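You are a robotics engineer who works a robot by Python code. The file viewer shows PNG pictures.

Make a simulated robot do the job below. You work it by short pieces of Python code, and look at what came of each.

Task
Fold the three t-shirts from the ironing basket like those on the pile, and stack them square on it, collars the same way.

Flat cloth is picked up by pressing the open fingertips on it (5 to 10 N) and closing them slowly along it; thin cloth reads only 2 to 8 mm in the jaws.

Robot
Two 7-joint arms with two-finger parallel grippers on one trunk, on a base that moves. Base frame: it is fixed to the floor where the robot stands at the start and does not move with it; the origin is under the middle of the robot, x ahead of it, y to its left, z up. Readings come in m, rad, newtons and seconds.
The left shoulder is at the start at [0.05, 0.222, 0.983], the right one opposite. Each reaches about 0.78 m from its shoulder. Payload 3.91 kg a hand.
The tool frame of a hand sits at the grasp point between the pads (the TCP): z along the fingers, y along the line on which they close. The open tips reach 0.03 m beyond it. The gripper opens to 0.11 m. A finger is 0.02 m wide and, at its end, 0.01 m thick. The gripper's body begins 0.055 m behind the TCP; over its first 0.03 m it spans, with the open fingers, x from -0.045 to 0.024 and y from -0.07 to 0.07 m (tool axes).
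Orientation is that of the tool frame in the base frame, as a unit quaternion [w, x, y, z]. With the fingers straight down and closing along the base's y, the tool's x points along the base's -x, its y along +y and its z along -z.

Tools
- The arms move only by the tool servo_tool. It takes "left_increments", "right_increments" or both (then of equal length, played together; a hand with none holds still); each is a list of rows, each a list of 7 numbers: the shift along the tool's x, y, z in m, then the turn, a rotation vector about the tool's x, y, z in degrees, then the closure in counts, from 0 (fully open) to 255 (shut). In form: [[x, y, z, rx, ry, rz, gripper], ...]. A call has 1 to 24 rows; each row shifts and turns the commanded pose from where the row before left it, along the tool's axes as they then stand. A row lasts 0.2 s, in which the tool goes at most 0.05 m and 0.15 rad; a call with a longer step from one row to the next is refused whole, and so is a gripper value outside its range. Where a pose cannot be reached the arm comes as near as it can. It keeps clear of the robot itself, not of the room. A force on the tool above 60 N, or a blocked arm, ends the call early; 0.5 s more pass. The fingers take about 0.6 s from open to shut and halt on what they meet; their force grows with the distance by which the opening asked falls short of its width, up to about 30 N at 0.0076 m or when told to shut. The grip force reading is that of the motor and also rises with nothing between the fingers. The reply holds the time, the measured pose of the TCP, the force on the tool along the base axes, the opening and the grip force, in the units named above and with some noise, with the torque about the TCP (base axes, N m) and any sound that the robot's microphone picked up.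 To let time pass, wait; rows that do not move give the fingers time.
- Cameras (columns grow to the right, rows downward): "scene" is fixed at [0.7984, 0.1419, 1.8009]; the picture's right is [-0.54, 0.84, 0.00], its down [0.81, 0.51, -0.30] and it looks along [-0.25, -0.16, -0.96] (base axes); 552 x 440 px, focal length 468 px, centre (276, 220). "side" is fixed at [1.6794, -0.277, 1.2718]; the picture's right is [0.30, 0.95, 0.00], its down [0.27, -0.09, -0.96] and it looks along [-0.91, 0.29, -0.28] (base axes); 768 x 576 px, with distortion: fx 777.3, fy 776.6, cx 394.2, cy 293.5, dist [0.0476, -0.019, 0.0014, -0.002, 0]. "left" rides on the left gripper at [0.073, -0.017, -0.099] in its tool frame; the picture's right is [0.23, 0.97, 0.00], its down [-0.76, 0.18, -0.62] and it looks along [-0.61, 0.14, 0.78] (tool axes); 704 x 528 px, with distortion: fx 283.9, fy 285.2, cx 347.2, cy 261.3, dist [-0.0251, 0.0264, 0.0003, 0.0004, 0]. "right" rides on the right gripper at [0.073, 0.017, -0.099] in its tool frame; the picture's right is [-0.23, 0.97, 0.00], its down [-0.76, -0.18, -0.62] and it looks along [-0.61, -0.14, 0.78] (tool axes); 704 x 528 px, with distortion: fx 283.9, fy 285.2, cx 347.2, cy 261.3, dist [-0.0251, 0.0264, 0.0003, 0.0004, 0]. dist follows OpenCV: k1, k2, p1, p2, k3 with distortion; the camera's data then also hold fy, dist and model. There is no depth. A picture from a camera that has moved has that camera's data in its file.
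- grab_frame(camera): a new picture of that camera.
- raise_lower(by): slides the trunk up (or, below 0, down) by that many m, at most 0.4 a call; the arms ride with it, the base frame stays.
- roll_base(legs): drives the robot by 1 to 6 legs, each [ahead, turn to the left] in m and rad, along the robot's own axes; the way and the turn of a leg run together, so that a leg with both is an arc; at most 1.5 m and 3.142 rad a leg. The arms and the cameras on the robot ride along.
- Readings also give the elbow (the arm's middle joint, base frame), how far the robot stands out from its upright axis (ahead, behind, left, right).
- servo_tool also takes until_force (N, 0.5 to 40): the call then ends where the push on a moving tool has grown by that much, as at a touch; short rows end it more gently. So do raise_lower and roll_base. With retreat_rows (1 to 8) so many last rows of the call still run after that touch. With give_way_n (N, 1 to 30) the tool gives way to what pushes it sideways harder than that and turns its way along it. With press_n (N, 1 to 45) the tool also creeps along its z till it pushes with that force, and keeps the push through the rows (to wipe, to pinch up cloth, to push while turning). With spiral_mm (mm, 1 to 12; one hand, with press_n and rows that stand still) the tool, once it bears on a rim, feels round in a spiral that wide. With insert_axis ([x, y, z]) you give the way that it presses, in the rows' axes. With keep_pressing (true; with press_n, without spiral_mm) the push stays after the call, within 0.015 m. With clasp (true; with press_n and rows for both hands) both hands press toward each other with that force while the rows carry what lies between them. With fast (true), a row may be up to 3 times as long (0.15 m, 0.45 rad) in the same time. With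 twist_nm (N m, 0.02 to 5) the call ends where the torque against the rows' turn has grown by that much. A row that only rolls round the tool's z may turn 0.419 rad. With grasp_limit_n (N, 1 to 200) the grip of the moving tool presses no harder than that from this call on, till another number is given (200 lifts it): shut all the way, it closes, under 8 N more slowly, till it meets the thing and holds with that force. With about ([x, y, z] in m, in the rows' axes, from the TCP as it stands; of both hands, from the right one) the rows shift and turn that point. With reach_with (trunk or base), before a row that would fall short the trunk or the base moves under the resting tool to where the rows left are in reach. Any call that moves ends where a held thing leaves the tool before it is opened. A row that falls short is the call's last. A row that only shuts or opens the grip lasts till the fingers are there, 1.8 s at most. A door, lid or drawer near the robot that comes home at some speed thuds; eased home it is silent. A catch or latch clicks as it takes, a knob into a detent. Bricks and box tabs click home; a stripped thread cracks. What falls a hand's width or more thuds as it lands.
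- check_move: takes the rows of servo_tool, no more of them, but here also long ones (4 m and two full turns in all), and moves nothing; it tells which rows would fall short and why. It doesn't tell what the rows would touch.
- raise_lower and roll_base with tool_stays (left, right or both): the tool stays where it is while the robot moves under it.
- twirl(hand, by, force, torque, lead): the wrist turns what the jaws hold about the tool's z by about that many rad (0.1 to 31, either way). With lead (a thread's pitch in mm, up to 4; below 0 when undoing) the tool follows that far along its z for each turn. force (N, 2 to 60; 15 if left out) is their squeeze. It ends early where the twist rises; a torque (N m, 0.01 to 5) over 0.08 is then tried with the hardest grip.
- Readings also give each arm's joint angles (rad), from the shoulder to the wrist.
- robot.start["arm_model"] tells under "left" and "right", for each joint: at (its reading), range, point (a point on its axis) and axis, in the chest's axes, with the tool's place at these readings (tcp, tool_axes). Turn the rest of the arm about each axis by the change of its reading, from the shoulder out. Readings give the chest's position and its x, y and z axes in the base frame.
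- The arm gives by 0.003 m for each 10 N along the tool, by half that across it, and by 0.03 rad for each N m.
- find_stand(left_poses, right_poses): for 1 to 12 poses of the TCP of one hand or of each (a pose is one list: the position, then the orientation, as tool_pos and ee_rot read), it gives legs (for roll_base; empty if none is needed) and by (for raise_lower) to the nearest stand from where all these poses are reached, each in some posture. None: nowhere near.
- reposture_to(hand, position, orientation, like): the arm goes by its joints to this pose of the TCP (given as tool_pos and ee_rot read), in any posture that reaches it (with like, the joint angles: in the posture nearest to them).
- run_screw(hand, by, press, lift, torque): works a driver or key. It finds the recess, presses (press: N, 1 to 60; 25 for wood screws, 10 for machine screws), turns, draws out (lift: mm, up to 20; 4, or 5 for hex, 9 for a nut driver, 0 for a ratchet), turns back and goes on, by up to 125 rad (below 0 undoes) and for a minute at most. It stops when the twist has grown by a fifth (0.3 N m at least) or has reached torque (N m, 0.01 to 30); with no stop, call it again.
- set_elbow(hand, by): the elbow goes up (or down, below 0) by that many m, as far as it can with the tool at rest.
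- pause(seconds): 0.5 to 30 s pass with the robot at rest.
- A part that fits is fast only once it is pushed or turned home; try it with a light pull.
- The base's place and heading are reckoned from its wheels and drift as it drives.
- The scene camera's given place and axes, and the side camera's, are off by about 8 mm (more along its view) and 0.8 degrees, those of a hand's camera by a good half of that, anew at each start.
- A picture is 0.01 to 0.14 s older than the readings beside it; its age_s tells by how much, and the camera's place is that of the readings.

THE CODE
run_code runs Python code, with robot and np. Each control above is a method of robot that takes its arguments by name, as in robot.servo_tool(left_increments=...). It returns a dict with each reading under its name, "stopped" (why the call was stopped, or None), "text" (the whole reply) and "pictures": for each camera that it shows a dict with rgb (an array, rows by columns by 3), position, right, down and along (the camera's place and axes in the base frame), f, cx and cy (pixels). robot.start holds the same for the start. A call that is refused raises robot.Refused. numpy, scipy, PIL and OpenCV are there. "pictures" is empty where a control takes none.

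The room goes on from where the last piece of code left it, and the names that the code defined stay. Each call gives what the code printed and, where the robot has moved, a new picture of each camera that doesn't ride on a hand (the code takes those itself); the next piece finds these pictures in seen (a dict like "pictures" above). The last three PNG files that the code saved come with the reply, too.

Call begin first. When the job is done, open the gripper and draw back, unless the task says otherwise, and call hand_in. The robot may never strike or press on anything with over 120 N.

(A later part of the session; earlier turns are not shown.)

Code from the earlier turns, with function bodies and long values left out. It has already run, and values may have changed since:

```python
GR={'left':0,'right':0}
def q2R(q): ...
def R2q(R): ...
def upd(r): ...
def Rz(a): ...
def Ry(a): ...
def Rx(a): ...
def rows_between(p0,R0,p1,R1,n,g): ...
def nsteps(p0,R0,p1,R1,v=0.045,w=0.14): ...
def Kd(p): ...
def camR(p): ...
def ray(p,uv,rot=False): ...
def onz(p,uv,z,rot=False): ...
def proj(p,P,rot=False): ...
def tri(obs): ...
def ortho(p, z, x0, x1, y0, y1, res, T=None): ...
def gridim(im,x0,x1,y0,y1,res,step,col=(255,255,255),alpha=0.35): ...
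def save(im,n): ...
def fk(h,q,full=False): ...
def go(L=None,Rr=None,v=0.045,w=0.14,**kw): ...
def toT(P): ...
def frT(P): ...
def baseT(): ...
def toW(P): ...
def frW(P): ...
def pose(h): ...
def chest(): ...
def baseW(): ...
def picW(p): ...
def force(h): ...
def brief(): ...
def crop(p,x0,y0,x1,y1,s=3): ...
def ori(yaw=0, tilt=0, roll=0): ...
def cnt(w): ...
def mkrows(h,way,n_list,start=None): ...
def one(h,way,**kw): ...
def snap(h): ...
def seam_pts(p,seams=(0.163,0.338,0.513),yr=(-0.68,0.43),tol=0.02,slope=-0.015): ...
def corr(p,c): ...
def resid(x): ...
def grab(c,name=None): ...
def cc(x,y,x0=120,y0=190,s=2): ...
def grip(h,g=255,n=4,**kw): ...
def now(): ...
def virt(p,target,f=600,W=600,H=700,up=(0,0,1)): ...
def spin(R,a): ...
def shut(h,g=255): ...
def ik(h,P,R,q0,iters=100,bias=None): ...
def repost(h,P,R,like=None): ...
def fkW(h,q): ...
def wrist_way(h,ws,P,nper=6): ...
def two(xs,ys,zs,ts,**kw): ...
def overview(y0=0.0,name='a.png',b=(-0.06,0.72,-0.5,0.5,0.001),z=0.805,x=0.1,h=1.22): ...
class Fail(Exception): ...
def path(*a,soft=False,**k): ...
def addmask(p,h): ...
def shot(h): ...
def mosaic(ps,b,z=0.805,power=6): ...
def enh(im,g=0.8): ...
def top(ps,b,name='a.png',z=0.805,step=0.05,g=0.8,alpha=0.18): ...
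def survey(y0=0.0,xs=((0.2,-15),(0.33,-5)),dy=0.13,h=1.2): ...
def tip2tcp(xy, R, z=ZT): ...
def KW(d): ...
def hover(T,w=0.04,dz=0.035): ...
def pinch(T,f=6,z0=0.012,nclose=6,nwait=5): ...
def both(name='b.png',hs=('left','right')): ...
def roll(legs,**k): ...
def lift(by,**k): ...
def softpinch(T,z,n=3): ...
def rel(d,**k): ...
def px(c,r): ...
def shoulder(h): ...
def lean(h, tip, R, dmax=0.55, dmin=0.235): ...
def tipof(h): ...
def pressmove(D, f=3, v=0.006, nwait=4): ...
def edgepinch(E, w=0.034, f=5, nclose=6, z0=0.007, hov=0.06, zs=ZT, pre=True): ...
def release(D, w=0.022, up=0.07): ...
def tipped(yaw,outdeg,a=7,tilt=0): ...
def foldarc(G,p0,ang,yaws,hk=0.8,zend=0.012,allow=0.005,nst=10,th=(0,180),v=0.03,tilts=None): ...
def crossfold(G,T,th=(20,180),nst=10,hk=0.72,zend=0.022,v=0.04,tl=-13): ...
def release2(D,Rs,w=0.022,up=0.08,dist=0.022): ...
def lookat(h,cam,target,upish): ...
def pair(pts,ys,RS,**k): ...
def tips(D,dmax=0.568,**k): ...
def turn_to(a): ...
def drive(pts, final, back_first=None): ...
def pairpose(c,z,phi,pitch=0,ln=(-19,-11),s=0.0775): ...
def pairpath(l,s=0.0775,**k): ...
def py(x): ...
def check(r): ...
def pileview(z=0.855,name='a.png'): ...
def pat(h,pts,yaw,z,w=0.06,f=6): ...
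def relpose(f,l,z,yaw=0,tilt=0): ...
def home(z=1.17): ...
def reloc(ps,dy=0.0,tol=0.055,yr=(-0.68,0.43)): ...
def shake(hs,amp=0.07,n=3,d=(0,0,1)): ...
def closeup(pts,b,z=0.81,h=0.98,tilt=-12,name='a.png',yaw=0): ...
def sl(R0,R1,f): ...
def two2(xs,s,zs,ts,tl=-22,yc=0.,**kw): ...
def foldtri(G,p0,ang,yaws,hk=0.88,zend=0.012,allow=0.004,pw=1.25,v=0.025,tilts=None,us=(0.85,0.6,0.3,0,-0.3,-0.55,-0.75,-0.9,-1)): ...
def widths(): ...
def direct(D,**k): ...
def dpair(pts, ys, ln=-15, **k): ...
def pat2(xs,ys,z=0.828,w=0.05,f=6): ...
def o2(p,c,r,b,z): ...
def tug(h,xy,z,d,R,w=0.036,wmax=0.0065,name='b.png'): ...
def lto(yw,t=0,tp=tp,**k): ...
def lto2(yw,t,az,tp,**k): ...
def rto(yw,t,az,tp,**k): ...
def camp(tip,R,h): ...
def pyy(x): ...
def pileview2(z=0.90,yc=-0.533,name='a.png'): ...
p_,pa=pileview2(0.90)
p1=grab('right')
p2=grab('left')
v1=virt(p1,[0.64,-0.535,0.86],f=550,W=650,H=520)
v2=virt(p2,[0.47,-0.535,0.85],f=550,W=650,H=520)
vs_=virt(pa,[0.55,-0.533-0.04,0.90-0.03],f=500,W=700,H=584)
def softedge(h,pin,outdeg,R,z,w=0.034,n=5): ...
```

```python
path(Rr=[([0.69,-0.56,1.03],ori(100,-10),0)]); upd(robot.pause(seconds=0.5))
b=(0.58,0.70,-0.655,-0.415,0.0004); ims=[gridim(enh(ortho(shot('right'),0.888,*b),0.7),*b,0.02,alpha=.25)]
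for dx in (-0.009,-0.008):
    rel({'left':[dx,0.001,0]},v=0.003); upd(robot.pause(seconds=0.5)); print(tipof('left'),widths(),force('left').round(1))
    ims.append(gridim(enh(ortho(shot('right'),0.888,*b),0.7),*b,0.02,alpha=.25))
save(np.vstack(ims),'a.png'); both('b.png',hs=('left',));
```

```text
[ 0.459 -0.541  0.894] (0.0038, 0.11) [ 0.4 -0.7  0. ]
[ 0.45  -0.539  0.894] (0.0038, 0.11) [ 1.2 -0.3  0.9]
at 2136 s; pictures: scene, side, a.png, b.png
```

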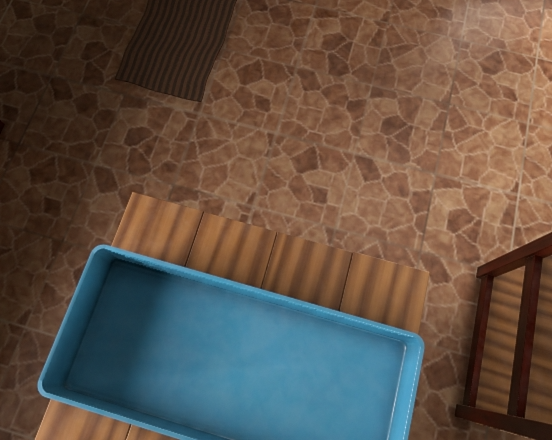

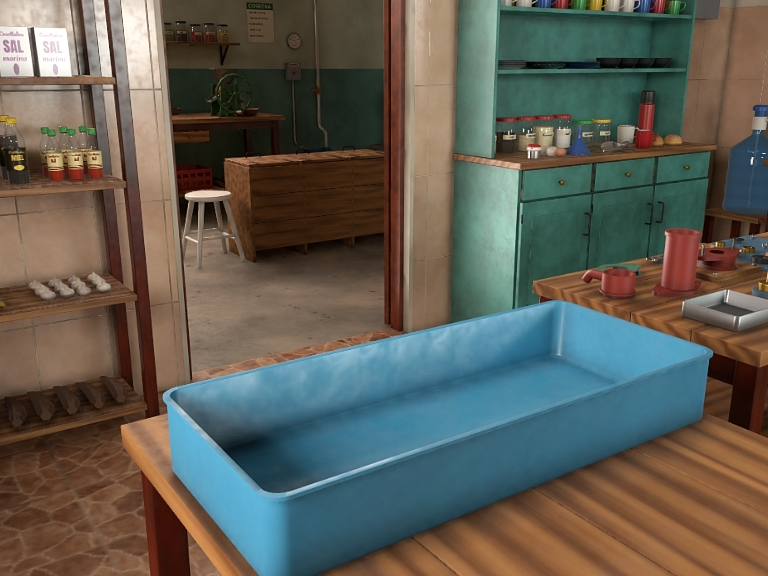

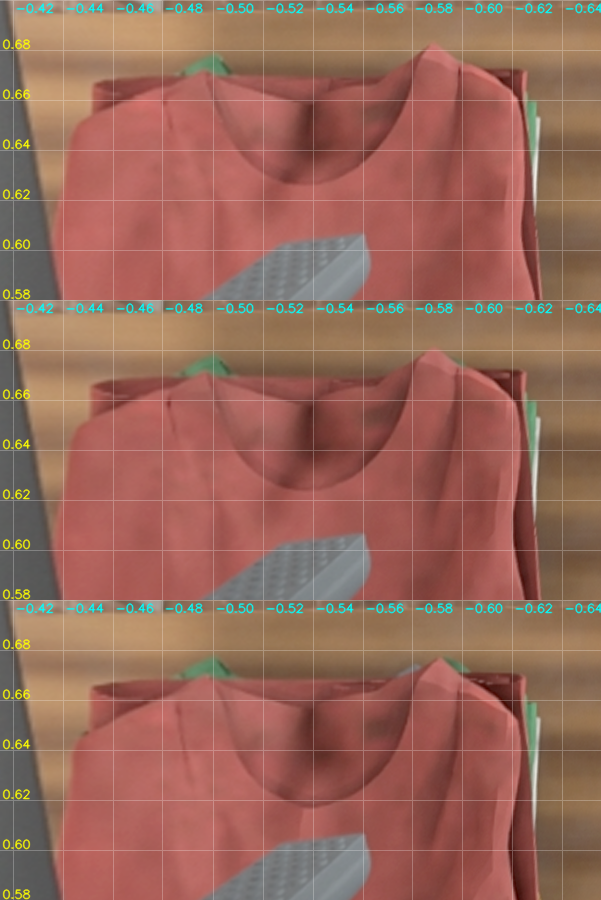

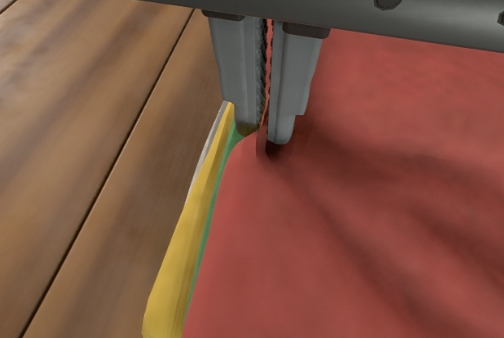

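```python
path(Rr=[([0.78,-0.63,1.08],ori(95,-5),0)])
rel({'left':[0,0,-0.003]},v=0.004); shut('left',cnt(0.024)); rel({'left':[-0.016,0,0.006]},v=0.006); rel({'left':[-0.008,0,0.05]},v=0.015)
tips({'left':[([0.44,-0.56,0.97],ori(135,0),cnt(0.03)),([0.455,-0.54,0.95],ori(180,0))]},w=0.145)
pat('left',[(0.456,-0.54)],180,0.905,w=0.02,f=4)
path(L=[([0.42,-0.60,1.08],ori(140,-5),0)],w=0.145)
p_,pa=pileview2(0.897)
```

```text
[ 0.456 -0.541  0.884] [-0.2 -0.2  0.6]
at 2156 s; pictures: scene, side, a.png
```

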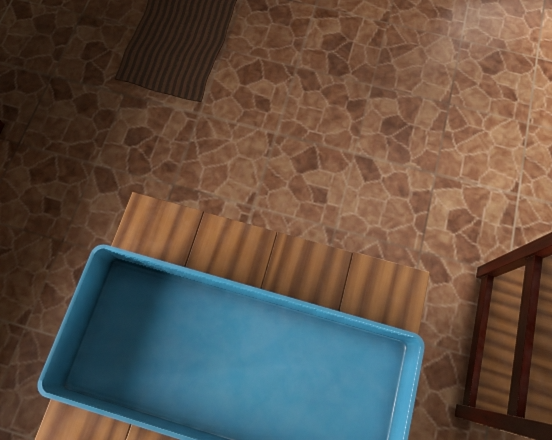

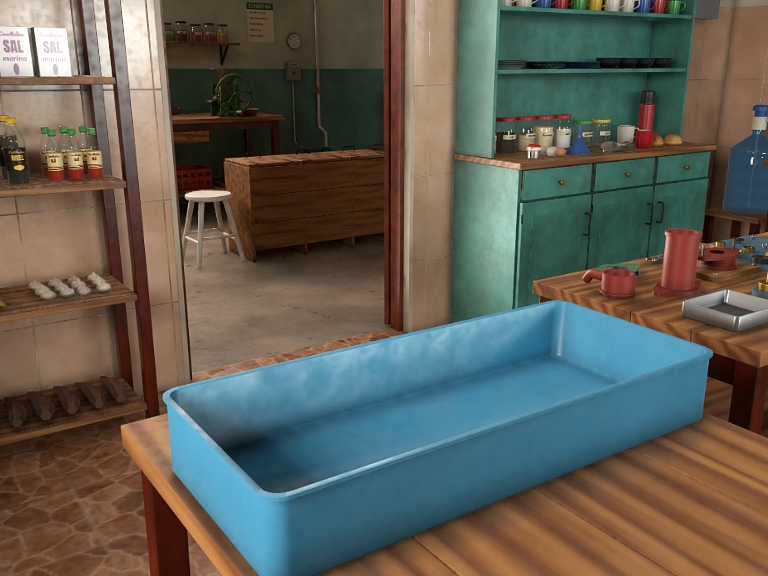

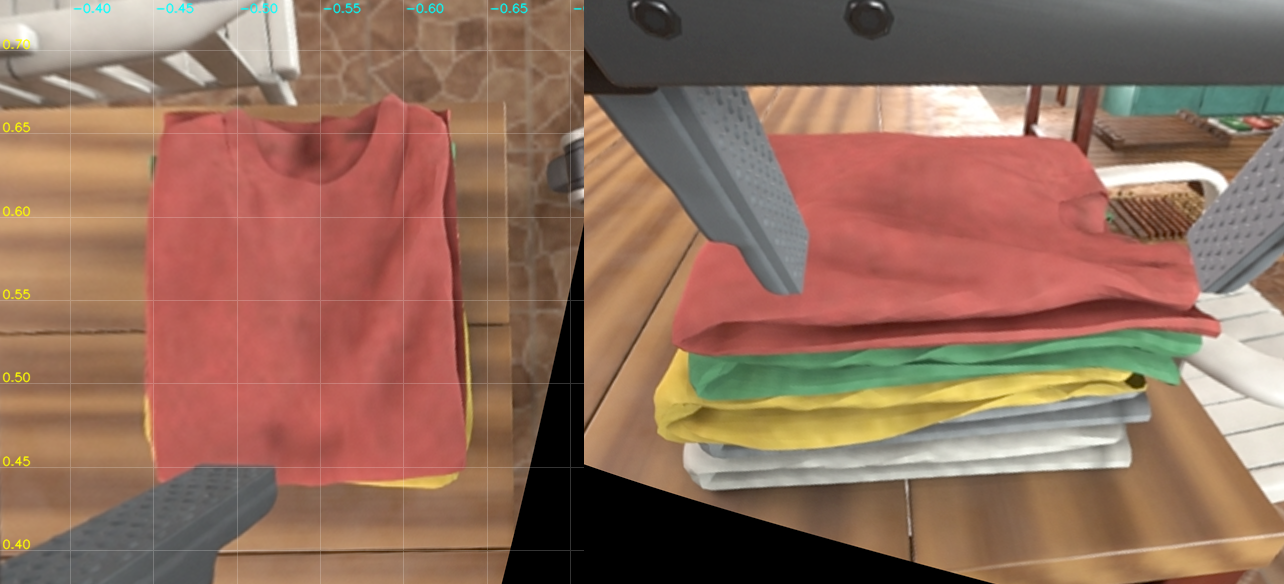

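```python
path(Rr=[([0.62,-0.70,1.10],ori(95,0),0)]); home(1.17)
roll([[-0.07,0]])
path(L=[(*relpose(0.30,0.16,1.2,-10,10),0)],Rr=[(*relpose(0.30,-0.14,1.2,15,15),0)])
upd(robot.pause(seconds=4)); brief()
p=grab('right'); q=grab('left')
save(np.hstack([enh(virt(x,[0.55,-0.535,0.86],f=700,W=600,H=500)['rgb']) for x in (q,p)]),'a.png')
```

```text
L [ 0.437 -0.789  1.2  ] z [ 0.    0.17 -0.99] y [-1.    0.03  0.  ] F [ 1.2 -0.9 -0.5] w 0.1098 gf 0.1 q [ 2.06  0.86 -1.28  2.2  -1.07  1.83 -1.88]
  R [ 0.732 -0.746  1.2  ] z [-0.1   0.23 -0.97] y [-0.92 -0.39  0.  ] F [0.  0.6 0.2] w 0.11 gf 0.0 q [ 2.46  0.83 -1.7   2.24 -1.01  1.52 -2.01]
  t 2165.7 base [ 0.636 -1.063 98.345] chest z 1.1878
at 2166 s; pictures: scene, side, a.png
```

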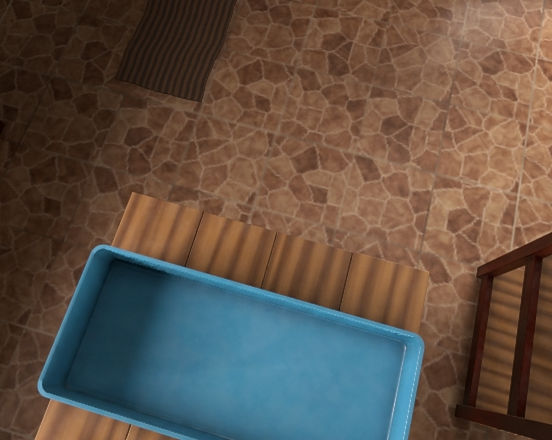

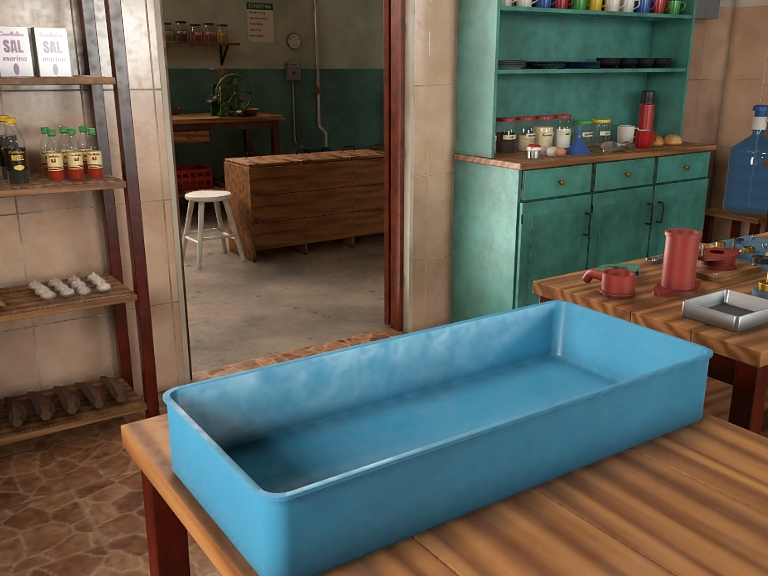

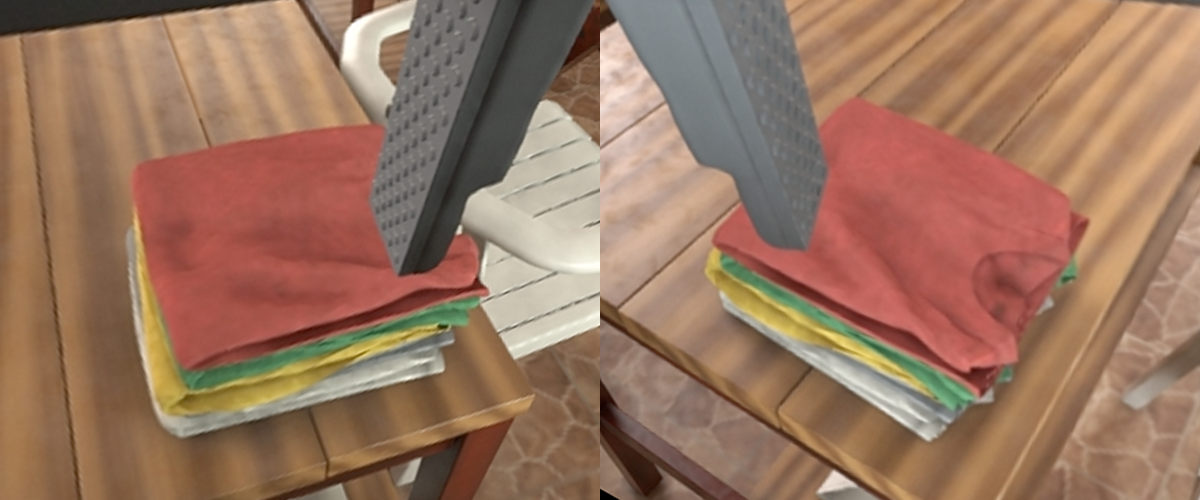

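Request:
hand_in()

```text
Handed in.
```

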